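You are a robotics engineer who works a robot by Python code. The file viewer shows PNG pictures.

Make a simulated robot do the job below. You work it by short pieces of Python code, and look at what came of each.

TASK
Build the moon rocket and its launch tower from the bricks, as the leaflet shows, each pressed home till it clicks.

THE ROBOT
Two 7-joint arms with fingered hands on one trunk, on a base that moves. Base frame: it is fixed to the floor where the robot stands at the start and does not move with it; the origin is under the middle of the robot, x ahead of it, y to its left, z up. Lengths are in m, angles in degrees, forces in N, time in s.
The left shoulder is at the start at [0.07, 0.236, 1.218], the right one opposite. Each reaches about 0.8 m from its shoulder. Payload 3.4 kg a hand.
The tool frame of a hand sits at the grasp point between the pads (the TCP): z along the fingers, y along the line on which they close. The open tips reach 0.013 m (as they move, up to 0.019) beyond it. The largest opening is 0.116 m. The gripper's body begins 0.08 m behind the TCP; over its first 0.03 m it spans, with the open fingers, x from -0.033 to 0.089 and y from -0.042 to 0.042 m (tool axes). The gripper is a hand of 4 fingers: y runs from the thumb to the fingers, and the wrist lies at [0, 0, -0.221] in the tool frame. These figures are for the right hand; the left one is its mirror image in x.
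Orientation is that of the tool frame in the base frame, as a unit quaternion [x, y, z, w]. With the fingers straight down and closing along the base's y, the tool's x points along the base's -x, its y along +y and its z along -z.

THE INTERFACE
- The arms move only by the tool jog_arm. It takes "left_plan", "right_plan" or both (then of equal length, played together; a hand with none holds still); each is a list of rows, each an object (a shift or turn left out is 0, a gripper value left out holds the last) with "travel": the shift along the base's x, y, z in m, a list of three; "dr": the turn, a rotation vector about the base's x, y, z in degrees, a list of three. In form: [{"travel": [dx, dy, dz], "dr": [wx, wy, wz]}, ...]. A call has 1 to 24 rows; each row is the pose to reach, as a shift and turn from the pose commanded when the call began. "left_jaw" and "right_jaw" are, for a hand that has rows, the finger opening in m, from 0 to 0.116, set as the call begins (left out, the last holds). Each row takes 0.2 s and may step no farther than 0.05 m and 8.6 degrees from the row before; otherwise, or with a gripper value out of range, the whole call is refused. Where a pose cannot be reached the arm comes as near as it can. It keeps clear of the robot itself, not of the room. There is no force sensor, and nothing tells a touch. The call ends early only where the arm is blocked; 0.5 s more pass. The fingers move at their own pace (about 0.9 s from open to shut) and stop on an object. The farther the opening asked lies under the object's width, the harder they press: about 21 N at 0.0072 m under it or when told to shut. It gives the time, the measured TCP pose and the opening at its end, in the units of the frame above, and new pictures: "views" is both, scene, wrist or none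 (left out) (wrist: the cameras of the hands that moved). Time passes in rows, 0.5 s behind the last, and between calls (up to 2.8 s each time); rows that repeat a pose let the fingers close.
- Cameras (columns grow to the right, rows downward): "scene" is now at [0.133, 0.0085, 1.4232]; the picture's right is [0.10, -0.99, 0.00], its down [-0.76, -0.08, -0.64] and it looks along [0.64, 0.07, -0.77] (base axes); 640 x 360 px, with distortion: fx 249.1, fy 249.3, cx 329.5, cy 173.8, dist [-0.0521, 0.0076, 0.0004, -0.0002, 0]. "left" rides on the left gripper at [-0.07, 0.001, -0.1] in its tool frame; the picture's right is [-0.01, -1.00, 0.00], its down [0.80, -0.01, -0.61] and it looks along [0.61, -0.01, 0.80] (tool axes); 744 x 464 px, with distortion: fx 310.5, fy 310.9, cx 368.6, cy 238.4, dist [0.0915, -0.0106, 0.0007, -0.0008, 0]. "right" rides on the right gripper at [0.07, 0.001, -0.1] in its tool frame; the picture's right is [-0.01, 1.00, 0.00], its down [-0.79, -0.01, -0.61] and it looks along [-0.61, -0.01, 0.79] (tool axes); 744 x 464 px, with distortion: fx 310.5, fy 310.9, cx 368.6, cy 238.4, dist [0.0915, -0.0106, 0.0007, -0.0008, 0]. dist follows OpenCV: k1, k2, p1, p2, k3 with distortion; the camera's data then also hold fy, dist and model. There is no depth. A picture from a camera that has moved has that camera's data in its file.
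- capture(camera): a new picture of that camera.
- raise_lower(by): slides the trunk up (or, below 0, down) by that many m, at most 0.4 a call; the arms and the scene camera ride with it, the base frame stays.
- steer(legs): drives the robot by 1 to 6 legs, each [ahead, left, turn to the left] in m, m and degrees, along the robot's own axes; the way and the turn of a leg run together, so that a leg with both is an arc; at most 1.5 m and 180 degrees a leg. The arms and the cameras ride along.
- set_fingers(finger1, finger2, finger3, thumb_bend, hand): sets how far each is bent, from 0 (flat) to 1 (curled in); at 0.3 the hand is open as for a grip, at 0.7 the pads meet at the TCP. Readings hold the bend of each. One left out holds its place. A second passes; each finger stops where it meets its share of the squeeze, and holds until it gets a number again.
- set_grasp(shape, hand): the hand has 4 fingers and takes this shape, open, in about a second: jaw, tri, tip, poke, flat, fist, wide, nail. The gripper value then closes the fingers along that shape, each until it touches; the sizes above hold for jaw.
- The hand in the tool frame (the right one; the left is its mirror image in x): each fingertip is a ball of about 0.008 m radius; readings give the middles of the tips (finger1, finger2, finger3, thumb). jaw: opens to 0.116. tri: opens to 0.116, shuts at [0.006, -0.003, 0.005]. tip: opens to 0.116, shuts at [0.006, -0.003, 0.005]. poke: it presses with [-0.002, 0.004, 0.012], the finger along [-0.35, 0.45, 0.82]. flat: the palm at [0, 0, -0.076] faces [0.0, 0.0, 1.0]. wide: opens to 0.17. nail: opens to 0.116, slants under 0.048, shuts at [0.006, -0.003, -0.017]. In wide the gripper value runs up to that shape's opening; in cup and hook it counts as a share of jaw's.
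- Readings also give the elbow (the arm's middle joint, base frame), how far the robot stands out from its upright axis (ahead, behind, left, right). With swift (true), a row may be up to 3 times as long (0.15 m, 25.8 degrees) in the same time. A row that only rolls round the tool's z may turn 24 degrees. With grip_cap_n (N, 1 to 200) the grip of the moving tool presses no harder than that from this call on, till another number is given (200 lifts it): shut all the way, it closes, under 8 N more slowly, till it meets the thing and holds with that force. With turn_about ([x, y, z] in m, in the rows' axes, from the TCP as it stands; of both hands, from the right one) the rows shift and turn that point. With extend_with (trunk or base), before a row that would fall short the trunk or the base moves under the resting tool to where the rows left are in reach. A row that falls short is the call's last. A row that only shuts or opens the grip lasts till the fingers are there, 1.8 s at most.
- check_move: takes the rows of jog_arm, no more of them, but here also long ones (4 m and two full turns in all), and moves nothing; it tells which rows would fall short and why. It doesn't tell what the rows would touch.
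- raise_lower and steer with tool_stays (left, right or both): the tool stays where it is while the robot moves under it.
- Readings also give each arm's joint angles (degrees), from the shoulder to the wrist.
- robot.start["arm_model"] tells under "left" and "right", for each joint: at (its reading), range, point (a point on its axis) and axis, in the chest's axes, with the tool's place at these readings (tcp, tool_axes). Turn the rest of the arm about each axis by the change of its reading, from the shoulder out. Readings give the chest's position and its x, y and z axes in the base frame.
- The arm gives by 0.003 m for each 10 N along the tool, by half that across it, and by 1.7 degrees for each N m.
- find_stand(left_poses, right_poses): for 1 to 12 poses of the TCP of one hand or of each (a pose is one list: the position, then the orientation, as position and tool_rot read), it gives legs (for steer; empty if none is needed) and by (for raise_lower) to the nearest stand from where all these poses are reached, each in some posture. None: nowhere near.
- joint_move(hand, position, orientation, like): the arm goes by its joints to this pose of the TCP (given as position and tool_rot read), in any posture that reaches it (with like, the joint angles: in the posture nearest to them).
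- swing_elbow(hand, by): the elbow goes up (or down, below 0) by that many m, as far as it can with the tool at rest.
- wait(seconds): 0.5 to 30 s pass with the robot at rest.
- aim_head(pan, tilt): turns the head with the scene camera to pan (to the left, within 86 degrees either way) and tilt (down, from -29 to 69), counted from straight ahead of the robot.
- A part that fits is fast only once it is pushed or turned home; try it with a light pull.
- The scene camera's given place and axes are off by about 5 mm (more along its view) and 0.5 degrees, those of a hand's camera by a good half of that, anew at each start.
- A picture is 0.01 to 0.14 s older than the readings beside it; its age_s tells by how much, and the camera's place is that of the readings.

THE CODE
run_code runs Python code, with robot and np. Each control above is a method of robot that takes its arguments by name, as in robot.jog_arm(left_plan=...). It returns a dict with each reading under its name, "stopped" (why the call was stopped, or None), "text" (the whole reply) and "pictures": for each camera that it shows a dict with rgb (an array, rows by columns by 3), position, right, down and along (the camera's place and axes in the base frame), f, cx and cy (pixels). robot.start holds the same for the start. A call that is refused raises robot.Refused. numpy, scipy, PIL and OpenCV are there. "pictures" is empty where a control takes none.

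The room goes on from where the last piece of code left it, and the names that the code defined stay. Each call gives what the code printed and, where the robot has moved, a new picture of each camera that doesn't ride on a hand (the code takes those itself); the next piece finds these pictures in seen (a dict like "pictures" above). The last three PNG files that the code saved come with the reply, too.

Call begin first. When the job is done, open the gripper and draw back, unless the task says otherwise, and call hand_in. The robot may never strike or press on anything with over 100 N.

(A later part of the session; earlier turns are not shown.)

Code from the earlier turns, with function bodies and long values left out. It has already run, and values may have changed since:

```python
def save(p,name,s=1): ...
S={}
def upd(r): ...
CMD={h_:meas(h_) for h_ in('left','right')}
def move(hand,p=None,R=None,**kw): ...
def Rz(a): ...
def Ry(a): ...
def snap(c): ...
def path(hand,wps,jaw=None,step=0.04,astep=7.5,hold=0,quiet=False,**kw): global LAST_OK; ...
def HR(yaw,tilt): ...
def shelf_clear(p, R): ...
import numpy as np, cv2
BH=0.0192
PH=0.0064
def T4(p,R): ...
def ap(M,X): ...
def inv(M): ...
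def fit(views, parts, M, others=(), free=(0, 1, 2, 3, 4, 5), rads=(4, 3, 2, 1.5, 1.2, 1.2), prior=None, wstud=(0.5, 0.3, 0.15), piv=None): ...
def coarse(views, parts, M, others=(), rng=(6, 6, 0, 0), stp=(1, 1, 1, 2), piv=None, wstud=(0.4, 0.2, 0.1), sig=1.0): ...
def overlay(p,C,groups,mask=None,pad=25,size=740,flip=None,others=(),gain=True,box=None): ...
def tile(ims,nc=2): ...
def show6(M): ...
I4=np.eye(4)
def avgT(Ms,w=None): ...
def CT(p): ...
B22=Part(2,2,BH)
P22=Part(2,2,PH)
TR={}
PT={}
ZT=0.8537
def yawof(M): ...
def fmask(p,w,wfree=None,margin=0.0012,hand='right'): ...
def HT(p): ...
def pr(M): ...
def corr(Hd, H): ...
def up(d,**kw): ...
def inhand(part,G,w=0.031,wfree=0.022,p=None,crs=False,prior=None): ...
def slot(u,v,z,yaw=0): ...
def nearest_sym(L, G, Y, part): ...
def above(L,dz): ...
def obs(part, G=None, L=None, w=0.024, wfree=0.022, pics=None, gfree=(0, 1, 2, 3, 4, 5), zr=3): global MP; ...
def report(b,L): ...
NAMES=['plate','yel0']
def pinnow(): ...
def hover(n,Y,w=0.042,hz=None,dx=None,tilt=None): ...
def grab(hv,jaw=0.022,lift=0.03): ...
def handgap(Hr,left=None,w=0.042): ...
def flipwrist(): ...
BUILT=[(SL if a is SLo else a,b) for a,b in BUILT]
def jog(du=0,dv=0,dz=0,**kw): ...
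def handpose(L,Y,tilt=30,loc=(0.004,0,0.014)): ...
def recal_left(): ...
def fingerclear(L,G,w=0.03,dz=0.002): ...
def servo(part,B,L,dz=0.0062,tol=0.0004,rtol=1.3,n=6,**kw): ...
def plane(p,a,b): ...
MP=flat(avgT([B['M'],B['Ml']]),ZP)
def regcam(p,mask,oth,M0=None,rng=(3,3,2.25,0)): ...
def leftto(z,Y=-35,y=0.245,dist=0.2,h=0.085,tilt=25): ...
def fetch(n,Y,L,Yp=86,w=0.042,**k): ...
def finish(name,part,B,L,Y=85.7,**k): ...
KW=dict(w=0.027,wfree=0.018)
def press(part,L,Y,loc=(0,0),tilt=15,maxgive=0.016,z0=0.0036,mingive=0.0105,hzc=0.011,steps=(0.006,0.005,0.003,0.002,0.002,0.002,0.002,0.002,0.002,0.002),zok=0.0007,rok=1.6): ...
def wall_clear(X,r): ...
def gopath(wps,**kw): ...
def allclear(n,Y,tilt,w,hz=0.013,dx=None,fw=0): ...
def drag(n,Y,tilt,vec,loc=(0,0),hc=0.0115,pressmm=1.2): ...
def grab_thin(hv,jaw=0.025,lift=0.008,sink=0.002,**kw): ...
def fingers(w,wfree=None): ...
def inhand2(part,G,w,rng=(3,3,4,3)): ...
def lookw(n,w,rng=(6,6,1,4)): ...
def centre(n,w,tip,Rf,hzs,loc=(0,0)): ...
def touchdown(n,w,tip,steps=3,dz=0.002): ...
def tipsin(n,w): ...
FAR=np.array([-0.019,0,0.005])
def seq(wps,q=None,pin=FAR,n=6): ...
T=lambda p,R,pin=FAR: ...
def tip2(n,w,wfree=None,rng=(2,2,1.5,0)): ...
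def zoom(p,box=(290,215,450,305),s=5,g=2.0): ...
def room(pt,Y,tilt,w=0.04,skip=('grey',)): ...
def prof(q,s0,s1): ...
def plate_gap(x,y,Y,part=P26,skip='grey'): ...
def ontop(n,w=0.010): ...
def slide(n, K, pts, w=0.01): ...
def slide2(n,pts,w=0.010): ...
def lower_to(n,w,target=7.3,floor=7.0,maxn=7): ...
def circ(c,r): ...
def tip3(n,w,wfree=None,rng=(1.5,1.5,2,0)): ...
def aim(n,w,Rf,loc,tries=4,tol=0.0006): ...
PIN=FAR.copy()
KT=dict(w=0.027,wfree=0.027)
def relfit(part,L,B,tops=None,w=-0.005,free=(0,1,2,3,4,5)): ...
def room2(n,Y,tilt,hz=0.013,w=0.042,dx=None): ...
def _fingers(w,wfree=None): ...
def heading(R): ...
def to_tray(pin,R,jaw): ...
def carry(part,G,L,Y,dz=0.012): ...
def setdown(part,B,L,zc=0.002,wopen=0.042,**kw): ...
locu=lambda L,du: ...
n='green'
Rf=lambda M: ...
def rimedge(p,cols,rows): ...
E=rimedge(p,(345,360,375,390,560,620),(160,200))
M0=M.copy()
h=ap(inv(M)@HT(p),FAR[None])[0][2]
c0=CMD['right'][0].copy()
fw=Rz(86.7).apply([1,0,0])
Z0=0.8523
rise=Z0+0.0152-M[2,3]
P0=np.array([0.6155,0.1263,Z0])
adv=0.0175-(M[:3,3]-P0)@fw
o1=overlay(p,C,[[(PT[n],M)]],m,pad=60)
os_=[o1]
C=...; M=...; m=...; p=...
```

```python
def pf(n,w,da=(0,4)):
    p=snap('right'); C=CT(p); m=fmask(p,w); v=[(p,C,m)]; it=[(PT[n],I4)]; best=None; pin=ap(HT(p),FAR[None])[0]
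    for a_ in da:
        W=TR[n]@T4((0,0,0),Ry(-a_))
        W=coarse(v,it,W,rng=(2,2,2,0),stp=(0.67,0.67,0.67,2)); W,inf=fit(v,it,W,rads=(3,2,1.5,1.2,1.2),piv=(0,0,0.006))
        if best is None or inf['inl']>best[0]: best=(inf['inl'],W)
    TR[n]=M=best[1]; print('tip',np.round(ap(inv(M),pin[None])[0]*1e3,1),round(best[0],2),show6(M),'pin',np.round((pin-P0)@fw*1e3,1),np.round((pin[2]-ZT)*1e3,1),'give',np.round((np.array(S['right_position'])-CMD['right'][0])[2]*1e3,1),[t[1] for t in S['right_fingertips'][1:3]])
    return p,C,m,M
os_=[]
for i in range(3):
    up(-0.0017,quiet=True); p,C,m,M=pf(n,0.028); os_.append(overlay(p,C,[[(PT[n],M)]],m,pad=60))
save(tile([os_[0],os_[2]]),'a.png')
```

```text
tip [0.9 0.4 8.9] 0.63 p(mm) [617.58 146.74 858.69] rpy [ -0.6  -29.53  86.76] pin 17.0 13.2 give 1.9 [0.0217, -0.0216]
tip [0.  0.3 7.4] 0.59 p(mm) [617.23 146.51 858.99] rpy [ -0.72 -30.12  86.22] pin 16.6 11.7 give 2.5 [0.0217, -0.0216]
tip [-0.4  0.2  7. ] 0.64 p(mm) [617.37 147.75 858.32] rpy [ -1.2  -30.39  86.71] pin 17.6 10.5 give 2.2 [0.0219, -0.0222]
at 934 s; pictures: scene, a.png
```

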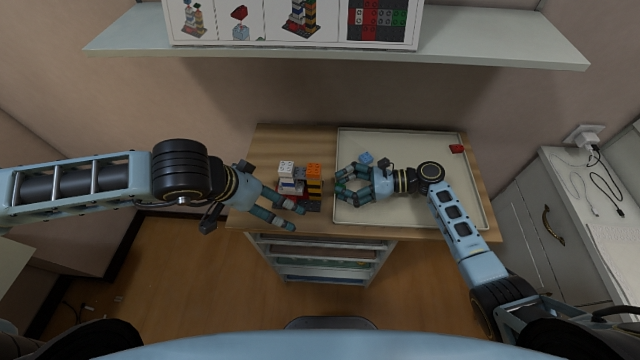

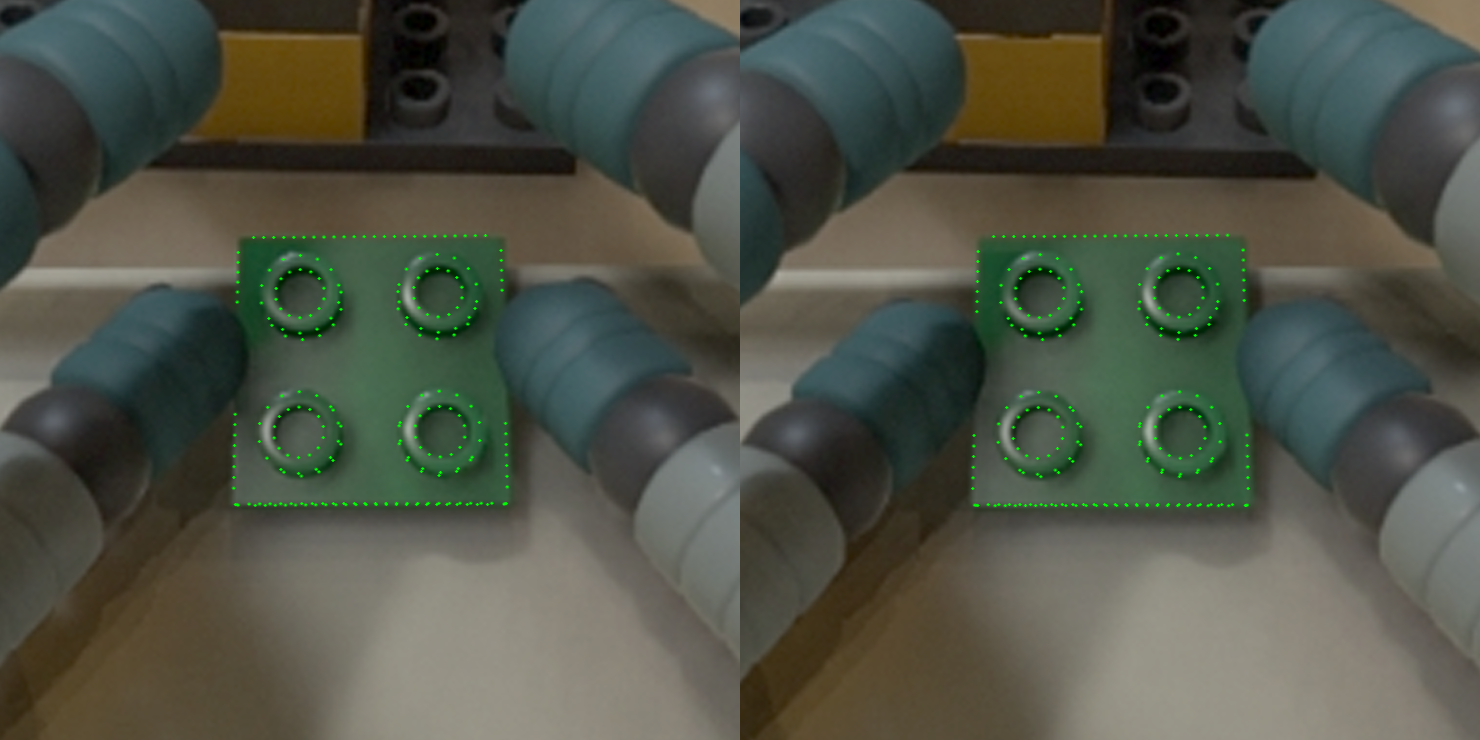

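```python
G=inv(HT(p))@M
Bg=obs(P22,G,**KT); print(show6(Bg['W']),'pinch',np.round(ap(inv(Bg['G']),FAR[None])[0]*1e3,1),Bg['i1']['inl'],Bg['i2']['inl'],Bg['i3']['inl'],np.round(Bg['i1']['sd'],2)); save(Bg['o'],'a.png')
```

```text
p(mm) [616.91 144.62 860.22] rpy [  0.45 -25.68  86.86] pinch [0.  0.4 4.4] 0.5718322760948985 0.5592570101412953 0.6465719104791043 [0.08 0.1  0.22 0.97 0.77 0.35]
at 934 s; pictures: a.png
```

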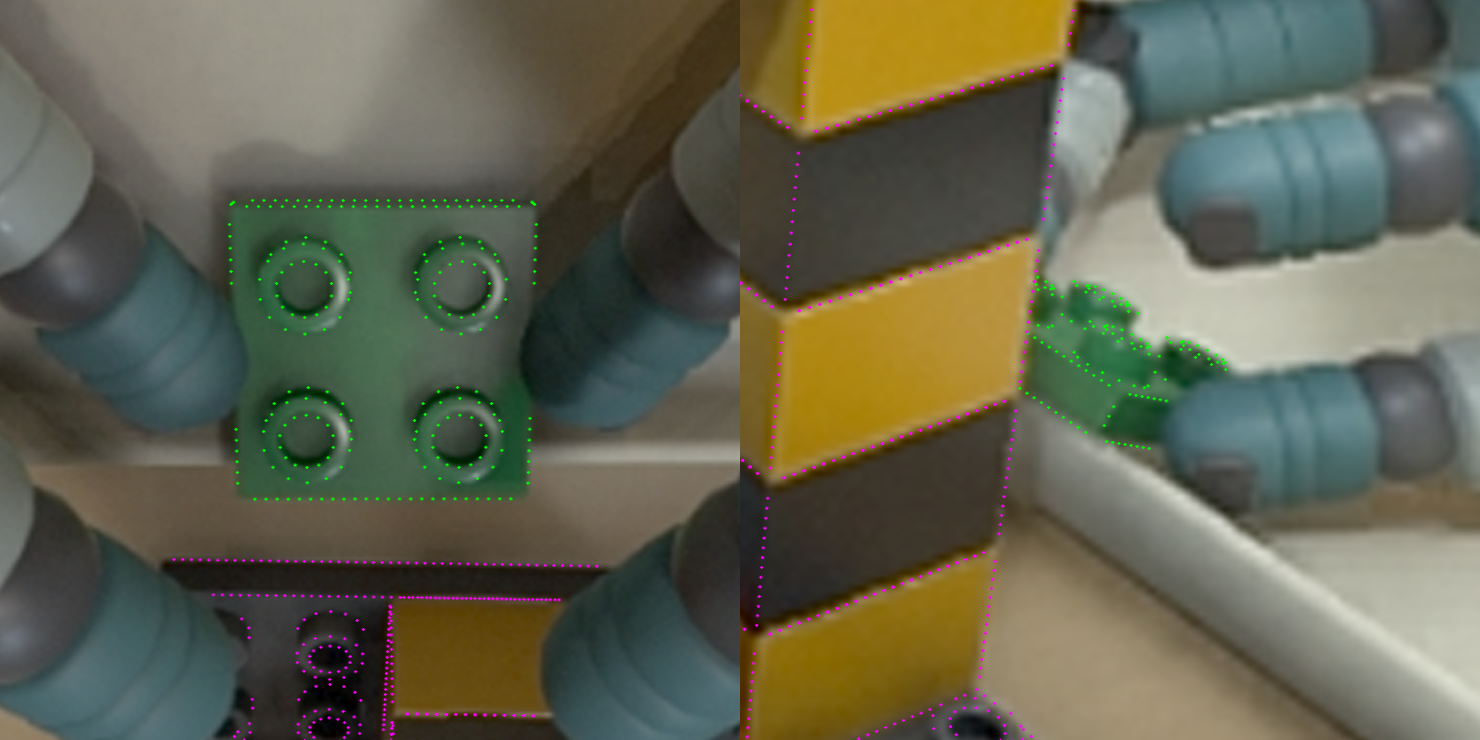

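```python
up(-0.0013,quiet=True,hold=1)
def og(G):
    Bg=obs(P22,G,zr=1.5,**KT); print(S['time_s'],show6(Bg['W']),'pinch',np.round(ap(inv(Bg['G']),FAR[None])[0]*1e3,1),np.round([Bg['i1']['inl'],Bg['i2']['inl'],Bg['i3']['inl']],2)); return Bg
Bg=og(Bg['G']@T4((0.0005,0,0.001),Rz(0)))
move('right',CMD['right'][0]+[0,-0.002,0.006],step=0.003,quiet=True); Bg=og(Bg['G'])
upd(robot.wait(seconds=2.0)); Bg=og(Bg['G']); save(Bg['o'],'a.png')
L=slot(48,0,6*BH+PH); G=Bg['G']; TILT=-50
L=nearest_sym(L,G,266,P22); print('finger room',fingerclear(L,G,0.027,0.0034),fingerclear(L,G,0.042,0.0034),'hands',round(handgap(MP@L@inv(G)),3),'shelf',shelf_clear(*pr(MP@above(L,0.03)@inv(G))))
```

```text
934.7 p(mm) [617.32 145.68 859.76] rpy [ -1.75 -31.26  86.74] pinch [-0.6  0.4  3.9] [0.56 0.54 0.65]
935.7 p(mm) [616.95 144.19 863.36] rpy [ -1.9  -30.75  86.48] pinch [-0.5  0.   5.3] [0.62 0.53 0.65]
937.7 p(mm) [616.97 142.47 863.66] rpy [  0.94 -22.88  86.59] pinch [0.3 0.2 4.5] [0.64 0.56 0.65]
finger room (np.float64(1.5), 'orange') (np.float64(7.2), 'orange') hands 0.055 shelf 0.031421414052547905
at 938 s; pictures: scene, a.png
```

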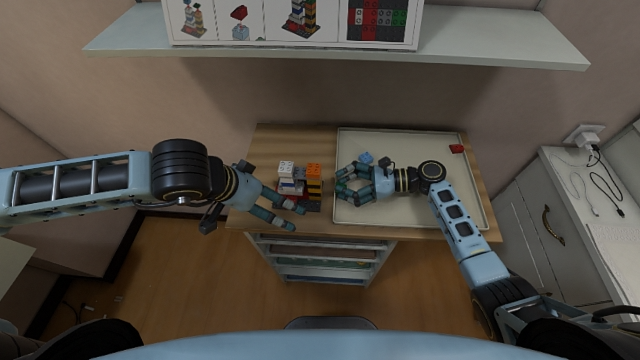

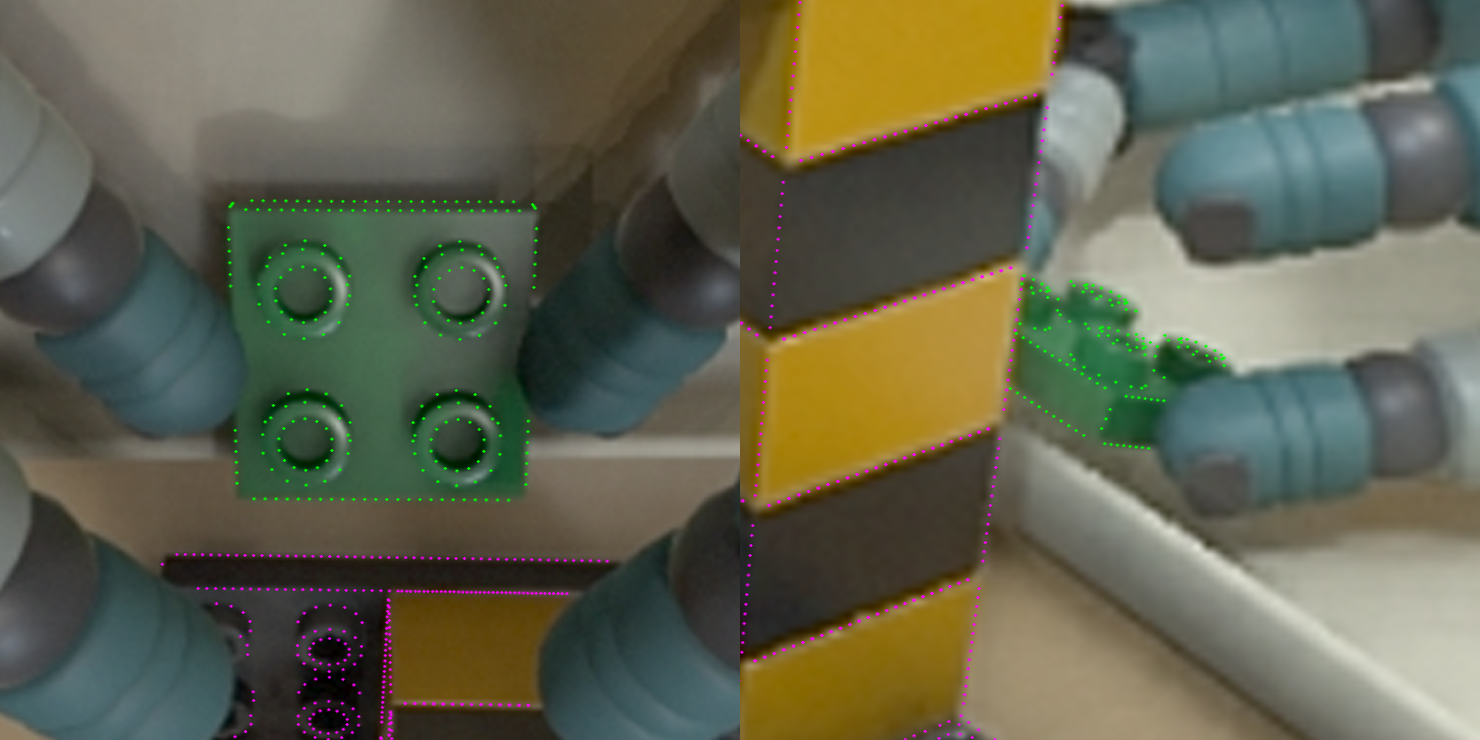

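```python
p0=pinnow(); R1=HR(266,-52)
gopath([(p0+[0,-0.006,0.015],CMD['right'][1],0.008),(p0+[-0.004,-0.015,0.045],R1,0.01)],quiet=True,hold=1)
pp_,m,G2=inhand(P22,G,w=0.027,wfree=0.027,crs=True)
Bg=og(G2); save(Bg['o'],'a.png')
```

```text
in hand: pinch in brick [-0.02  0.54  5.29] world p(mm) [612.5  124.6  908.54] rpy [ 0.14  1.75 86.41] rms 0.27 inl 0.64 sd [0.12 0.09 0.47 1.31 0.88 0.35]
939.8 p(mm) [611.62 124.76 908.41] rpy [ 1.35  1.4  86.11] pinch [0.2 0.6 4. ] [0.51 0.77 0.65]
at 940 s; pictures: scene, a.png
```

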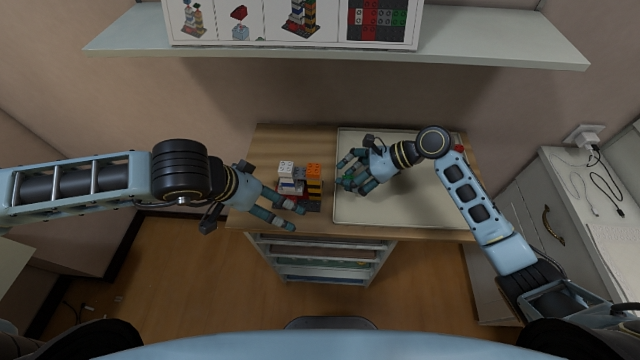

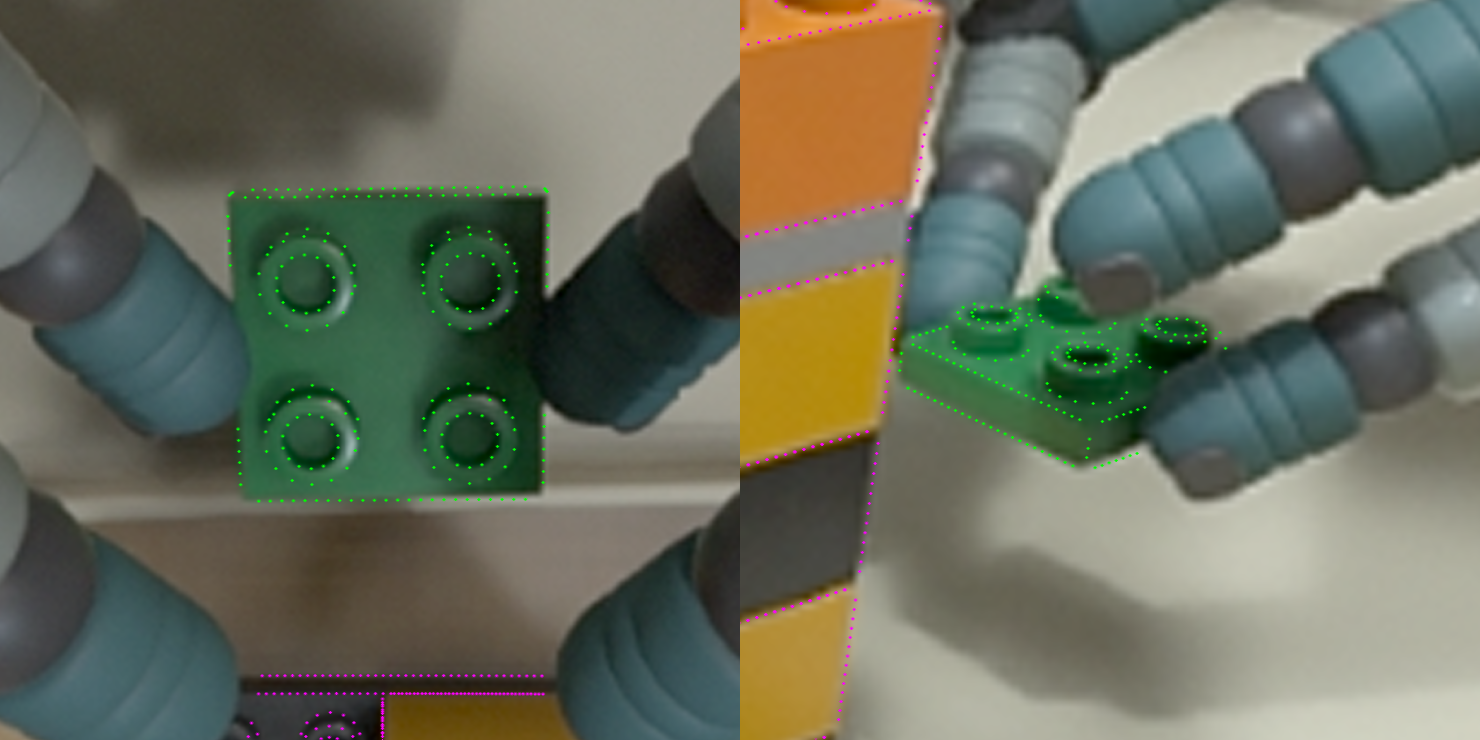

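```python
G=avgT([G2,Bg['G']])
lp=leftto(0.972,y=0.243); move('left',*lp,step=0.03,quiet=True,hold=1)
L=nearest_sym(slot(48,0,6*BH+PH),G,266,P22); H=MP@above(L,0.013)@inv(G); a,b=pr(H); pinT=a+b.apply(PIN); p0=pinnow()
gopath([((p0[0]-0.004,p0[1],pinT[2]+0.012),b,0.025),(pinT+[0,0,0.012],b,0.025),(pinT,b,0.01)],quiet=True,hold=1)
TR.pop('green')
B=obs(P22,G,**KT); report(B,L); save(B['o'],'a.png'); print(S['right_joint angles'],S['right_fingertips'])
```

```text
left gap [0.079 0.142] (array([  61,   63,  -71,  141, -120,   77,  132]), 0.0)
off uvz [ 0.06 -2.1  15.01] rot [-0.  -0.8 -0.3] | inl 0.68 0.71 0.66 | plate [608.4 255.7 850. ] -94.8 | pinch [0.4 0.3 4.3]
[27.9, 16.6, -31.5, 107.2, 66.9, -78.1, 51.8] [[0.0197, 0.0218, 0.0047], [-0.0195, 0.0218, 0.0054], [-0.0195, -0.0221, 0.0046], [0.0195, -0.022, 0.0043]]
at 944 s; pictures: scene, a.png
```

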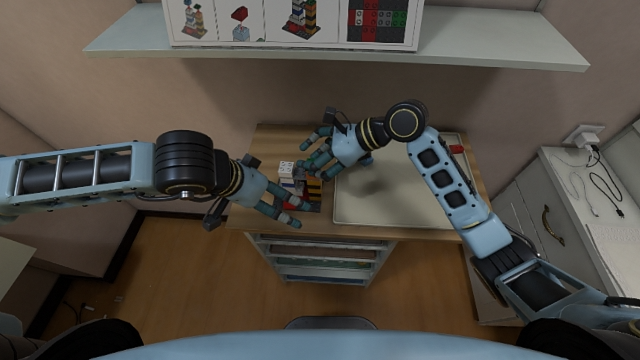

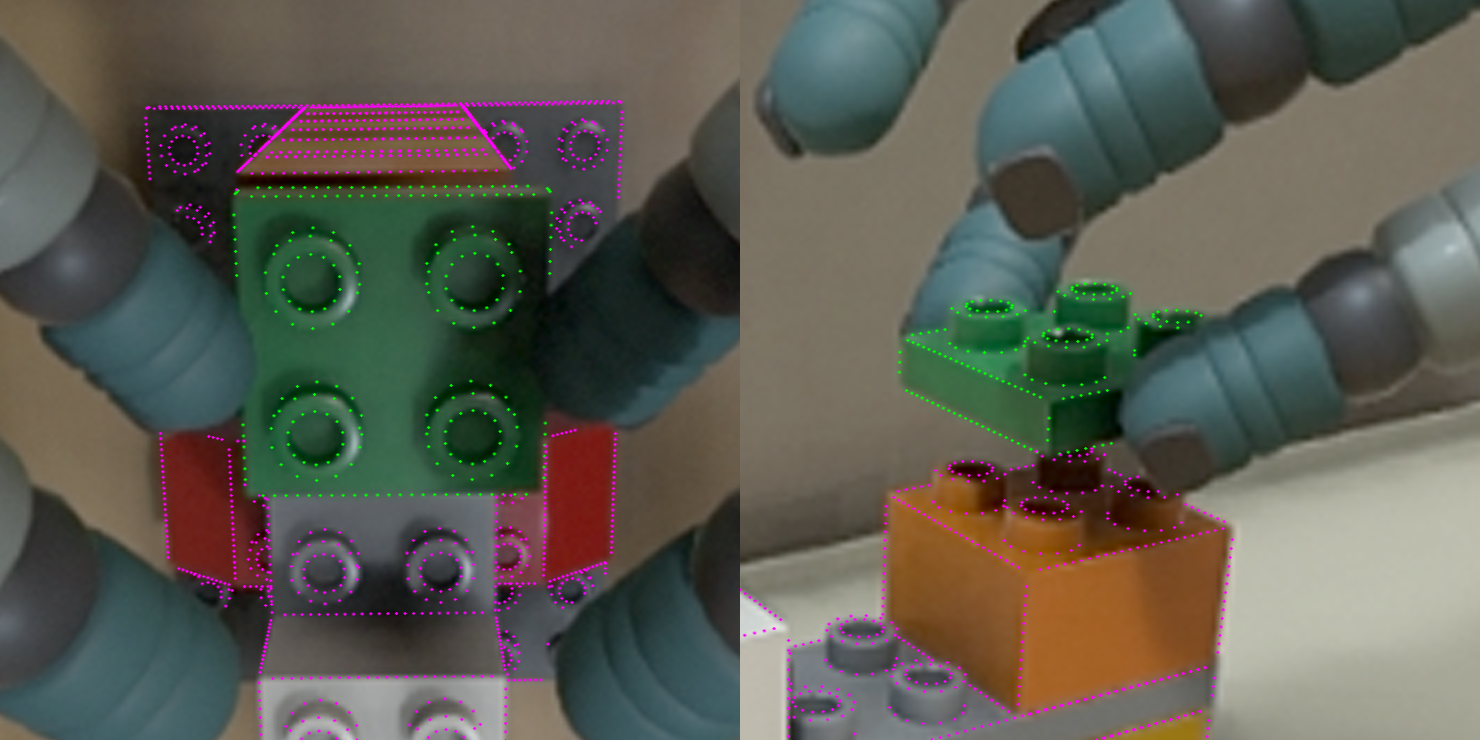

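```python
B=servo(P22,B,L,tol=0.0005,n=4,**KT); o1=B['o']
B,ok=setdown(P22,B,L,zc=0.0028,wopen=0.042,**KT); print(ok); save(np.vstack([o1,B['o']]),'a.png')
```

```text
off uvz [0.2  0.69 5.92] rot [0.4 0.1 0.1] | inl 0.61 0.74 0.65 | plate [608.6 256.4 849.4] -94.9 | pinch [0.6 0.6 4.3]
off uvz [-0.5  -0.46  5.04] rot [ 0.5 -0.3 -0.7] | inl 0.68 0.74 0.66 | plate [608.3 256.  849.5] -95.0 | pinch [0.2 0.2 4.5]
off uvz [-0.5  -0.46  5.04] rot [ 0.5 -0.3 -0.7] | inl 0.68 0.74 0.66 | plate [608.3 256.  849.5] -95.0 | pinch [0.2 0.2 4.5]
off uvz [ 0.03 -0.16  3.78] rot [-0.4 -0.2  0.3] | inl 0.71 0.72 0.66 | plate [608.6 256.2 850. ] -94.9 | pinch [0.5 0.5 4.3]
off uvz [ 0.86 -0.33  3.92] rot [-0.6  1.  -0.9] | inl 0.62 0.69 0.66 | plate [608.2 255.3 849.9] -95.0 | pinch [ 2.7  1.7 33.4]
True
at 949 s; pictures: scene, a.png
```

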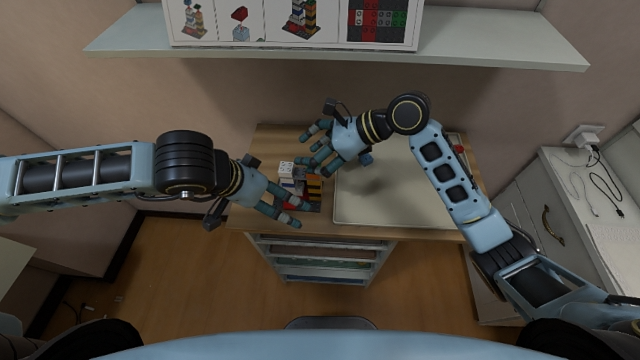

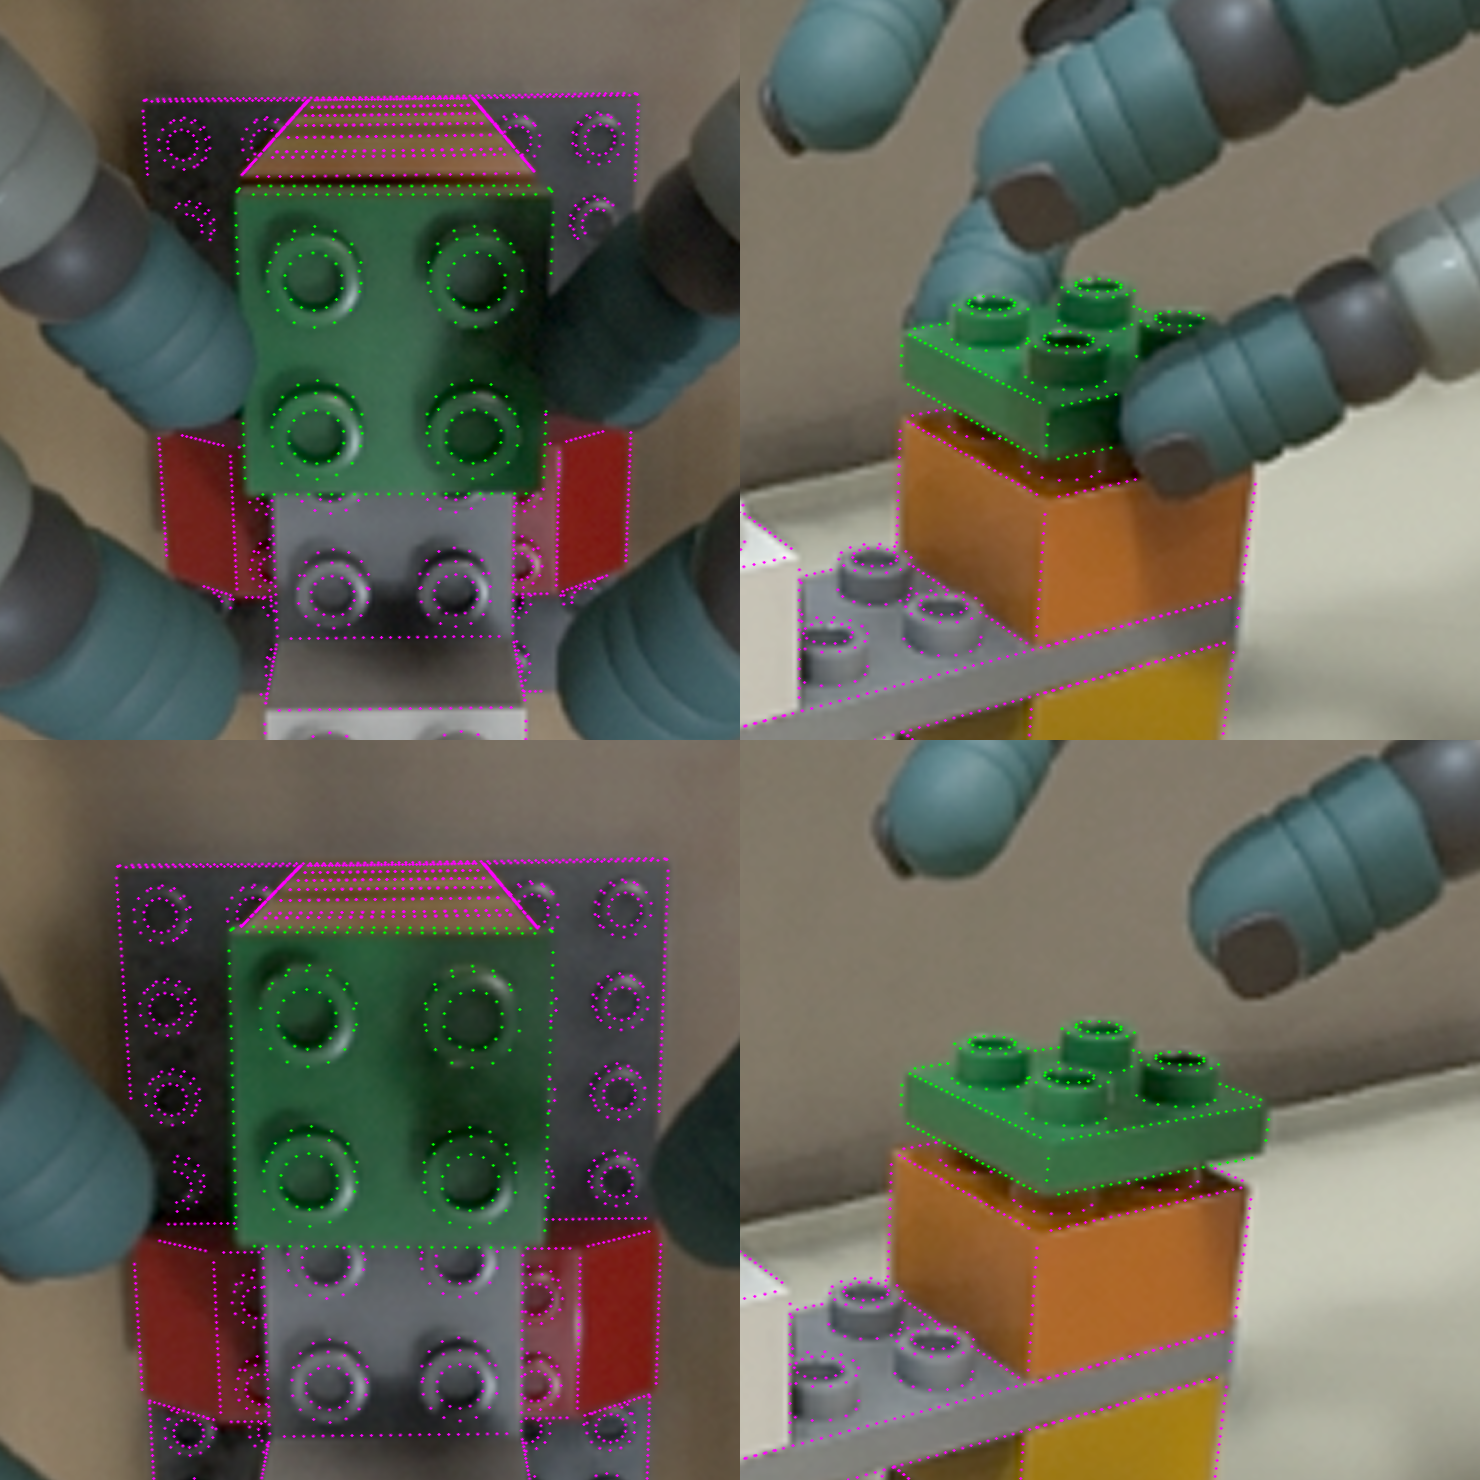

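```python
up(-0.022,step=0.008,quiet=True,hold=1); B=obs(P22,L=L,w=0.042,wfree=0.042); report(B,L)
for k in range(3):
    R=CMD['right'][1]; W=B['H']@B['G']; a,b=corr(T4(ap(W,np.array([[0,0,0.0045]]))[0]-R.apply(FAR),R),B['H']); e=a-CMD['right'][0]
    if k and np.linalg.norm(e)<0.0008: break
    move('right',CMD['right'][0]+e*(0.7 if k else 1),step=0.004,quiet=True,hold=1); B=obs(P22,L=L,w=0.042,wfree=0.042); report(B,L)
move('right',jaw=0.0275,hold=5,quiet=True); B=obs(P22,L=L,**KT); d,rv=report(B,L)
for i in range(4):
    if np.abs(d[:2]).max()<0.0003 and i>0: break
    jog(-d[0]*800,-d[1]*800,-0.5); B=obs(P22,L=L,**KT); d,rv=report(B,L)
save(B['o'],'a.png')
```

```text
off uvz [ 0.97 -0.3   3.82] rot [-0.7  0.9 -1. ] | inl 0.63 0.69 0.66 | plate [608.1 255.6 850.2] -94.9 | pinch [ 1.8  1.2 11.5]
off uvz [ 0.99 -0.34  3.79] rot [-0.6  1.2 -0.9] | inl 0.62 0.73 0.66 | plate [608.3 255.3 849.6] -95.0 | pinch [-0.   0.3  4. ]
off uvz [ 0.02 -0.04  3.33] rot [-0.6  0.8 -0.1] | inl 0.65 0.75 0.66 | plate [608.4 255.3 849.5] -94.8 | pinch [-1.4  0.4  4.8]
off uvz [ 0.21 -0.06  3.44] rot [-0.7  0.3  0.1] | inl 0.56 0.74 0.65 | plate [608.6 256.4 850.4] -94.8 | pinch [-1.4  0.3  4.8]
at 954 s; pictures: scene, a.png
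```

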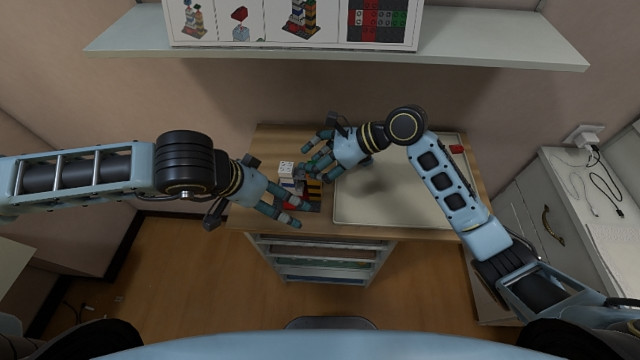

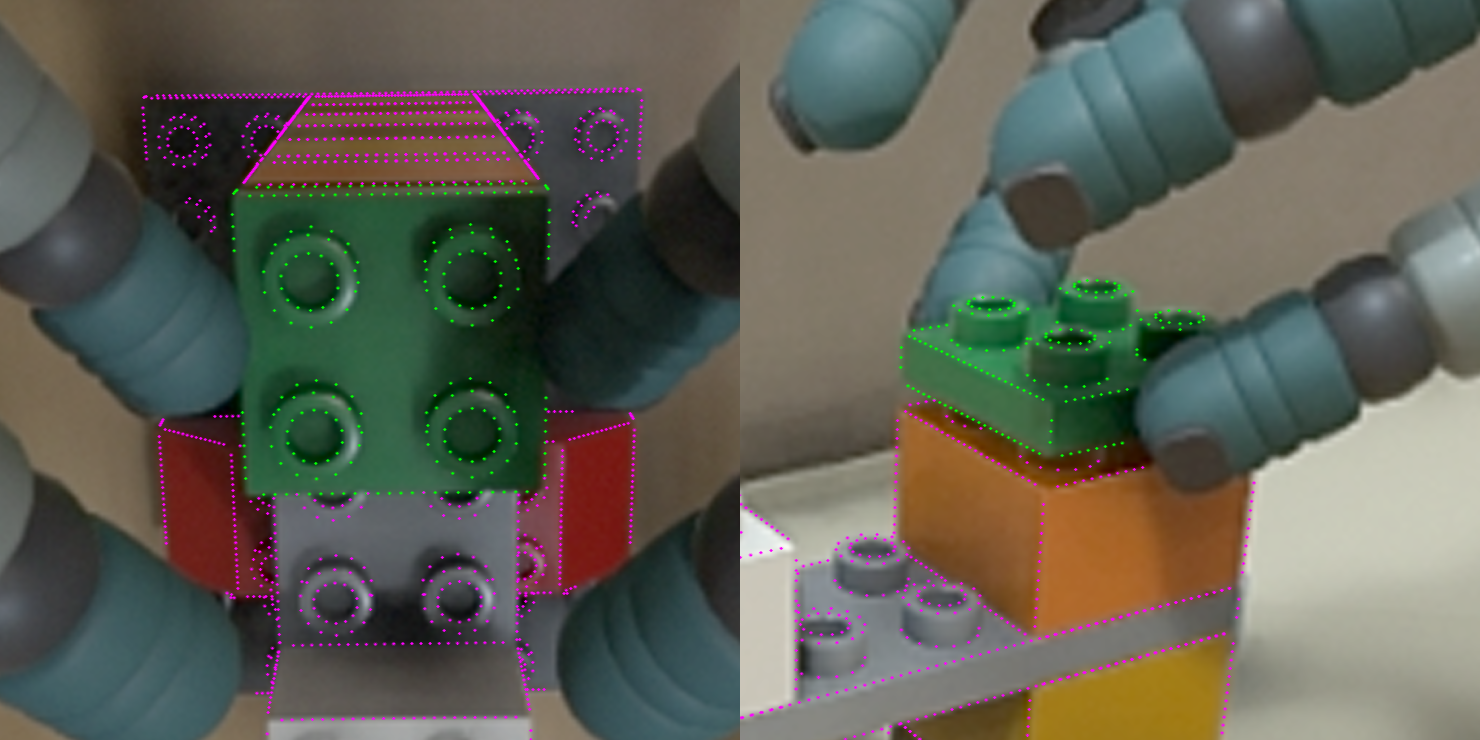

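```python
up(-0.0008,quiet=True)
move('right',jaw=0.040,hold=3,quiet=True); B=obs(P22,L=L,w=0.04,wfree=0.04); report(B,L)
up(0.03,step=0.008,quiet=True); B=obs(P22,L=L,w=0.04,wfree=0.04); d,rv=report(B,L); o1=B['o']; ok=False
if np.abs(d[:2]).max()<0.0006 and d[2]<0.0038:
    B,ok=press(P22,L,258,tilt=-20,mingive=0.0095,maxgive=0.015,loc=locu(L,0.0012))
print(ok,S['right_joint angles'],shelf_clear(*CMD['right'])); save(np.vstack([o1,B['o']]),'a.png')
if ok: BUILT.append((P22,L)); NAMES.append('green')
```

```text
off uvz [ 0.05 -0.    3.34] rot [-0.4  0.8  0.1] | inl 0.66 0.73 0.66 | plate [608.9 255.9 849.5] -94.9 | pinch [-1.9 -0.9  4.1]
off uvz [ 0.12 -0.03  3.43] rot [-0.4  0.3  0.2] | inl 0.63 0.73 0.66 | plate [609.  256.1 850.4] -94.8 | pinch [-1.1 -0.  34.2]
off uvz [0.34 0.11 3.4 ] rot [-0.7  0.5 -0.1] | inl 0.64 0.76 0.66 | plate [608.  255.7 849.7] -94.9 | pinch [-0.2  1.4 25.1]
off uvz [0.27 0.14 3.38] rot [-0.8  0.6  0.1] | inl 0.67 0.73 0.66 | plate [608.3 256.4 849.7] -95.0 | pinch [-1.1  1.1 21.5]
 dep 9 give [-0.1  0.2  4.6] off uvz [0.31 0.16 2.38] rot [ 0.2 -1.2 -0.1] | inl 0.69 0.74 0.65 | plate [608.4 256.5 850.5] -95.0 | pinch [-0.8  1.1 17.7]
 dep 14 give [ 0.2 -0.   7.3] off uvz [ 0.3   0.11 -0.3 ] rot [-0.7  0.1  0.2] | inl 0.67 0.75 0.65 | plate [609.2 255.6 850.4] -95.0 | pinch [-0.7  1.6 17.6]
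 dep 17 give [ 0.2 -0.2  9.9] off uvz [ 0.22  0.18 -0.28] rot [-0.5  0.4  0.2] | inl 0.65 0.74 0.65 | plate [609.3 255.6 850.5] -95.0 | pinch [-0.6  1.4 17.2]
off uvz [ 0.2   0.05 -0.2 ] rot [-0.1  0.6 -0.3] | inl 0.56 0.73 0.65 | plate [608.7 256.4 850.2] -95.0 | pinch [-0.9  1.7 36. ]
True [51.4, 6.4, -47.2, 96.8, 53.5, -103.9, 76.6] 0.021172918717941303
at 966 s; pictures: scene, a.png
```

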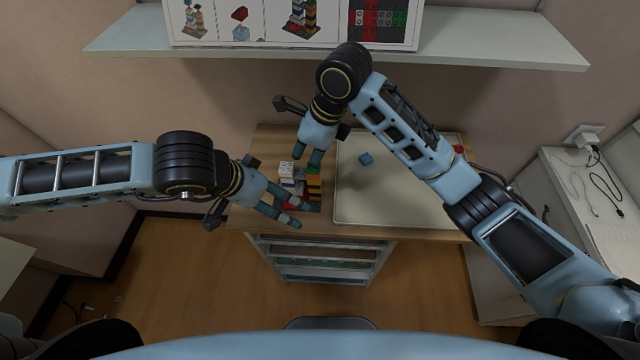

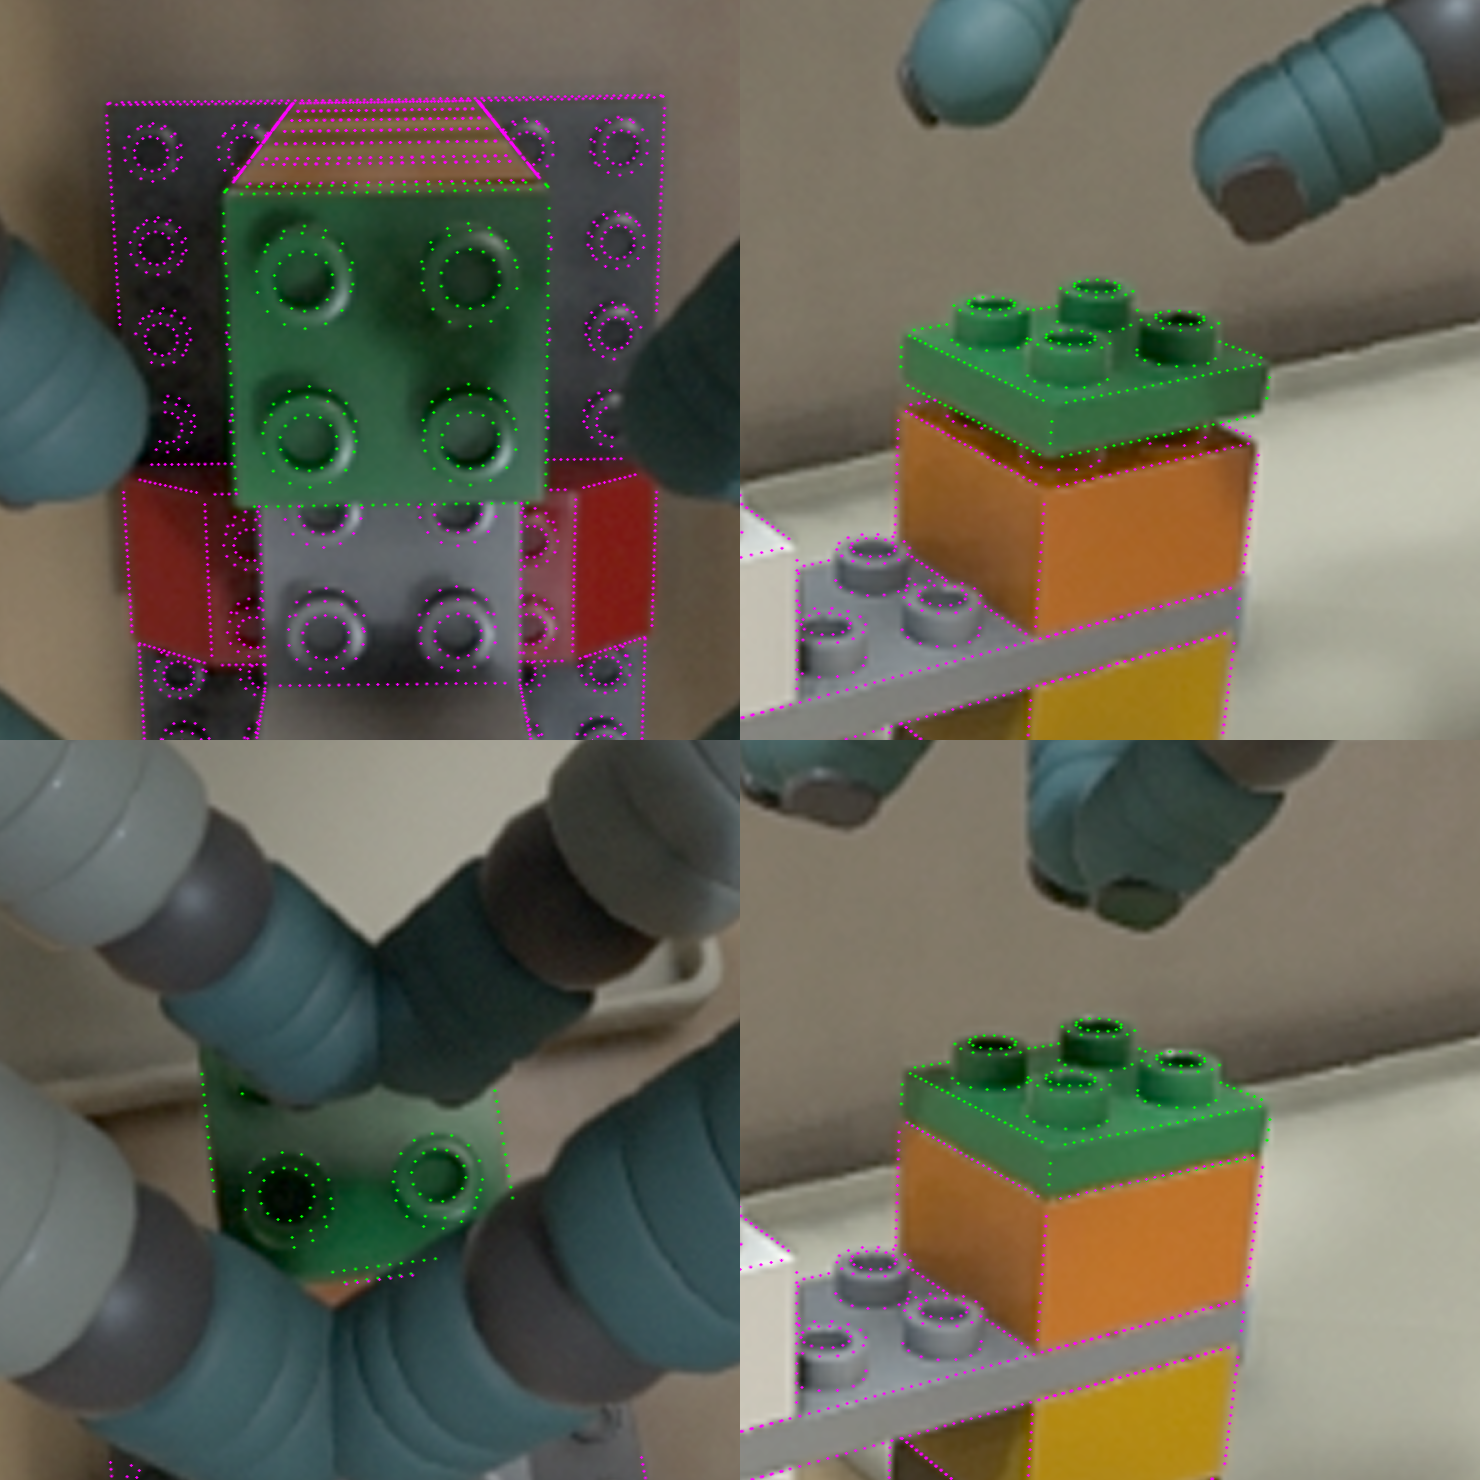

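```python
part=B22; TILT=-45; L=slot(-16,0,6*BH+PH)
hv=hover('lblue',209,w=0.042,hz=0.013,tilt=-47)
lp=leftto(0.975,y=0.254); move('left',*lp,step=0.03,quiet=True,hold=1)
G,o=grab(hv,jaw=0.024); save(tile([hv['o'],o]),'a.png'); assert S['right_grip_width']>0.018
TR.pop('lblue')
L=nearest_sym(L,G,266,part); print('finger room',fingerclear(L,G),fingerclear(L,G,0.042),'hands',round(handgap(MP@L@inv(G)),3),'shelf',shelf_clear(*pr(MP@above(L,0.03)@inv(G))))
carry(part,G,L,266); B=obs(part,G,**KW); report(B,L)
B=servo(part,B,L,tol=0.0005,n=4,**KW); save(B['o'],'b.png'); print(S['right_joint angles'])
```

```text
lblue p(mm) [720.65  64.84 853.09] rpy [ 0.    0.   31.43] moved [ 0.5 -1.4 -0.3] rms 0.25 inl 0.68
clear (np.float64(46.0), 'rim')
left gap [0.09  0.145] (array([  61,   65,  -70,  142, -118,   75,  130]), 0.0)
lblue p(mm) [720.41  66.58 853.64] rpy [ 0.    0.   31.58] moved [-0.2  1.7  0.6] rms 0.22 inl 0.72
lblue p(mm) [720.73  65.45 853.77] rpy [ 0.    0.   31.17] moved [ 0.3 -1.1  0.1] rms 0.23 inl 0.71
lblue p(mm) [719.47  65.81 854.44] rpy [ 0.    0.   31.21] moved [-1.3  0.4  0.7] rms 0.25 inl 0.68
[[0.0191, 0.0199, 0.0041], [-0.019, 0.0213, 0.0051], [-0.0196, -0.0216, 0.0047], [0.0196, -0.0201, 0.0047]] 0.0243
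in hand: pinch in brick [-0.27  0.17 13.62] world p(mm) [720.7   67.59 885.26] rpy [-0.37 -0.48 30.82] rms 0.2 inl 0.76 sd [0.06 0.15 0.4  1.31 0.38 0.22]
finger room (np.float64(8.3), 'white4') (np.float64(12.1), 'white4') hands 0.04 shelf 0.014996547960834744
off uvz [-0.05 -1.77 14.42] rot [-0.9 -0.3  0.2] | inl 0.67 0.68 0.66 | plate [608.4 255.7 851.2] -95.0 | pinch [-0.2  0.4 12.8]
off uvz [-0.02  0.11  6.08] rot [ 0.2 -0.3 -0.1] | inl 0.66 0.65 0.67 | plate [608.2 256.3 849.9] -95.0 | pinch [-0.1  0.4 12.7]
[42.7, 11.6, -46.8, 97.4, 63.8, -74.8, 62.3]
at 981 s; pictures: scene, a.png, b.png
```

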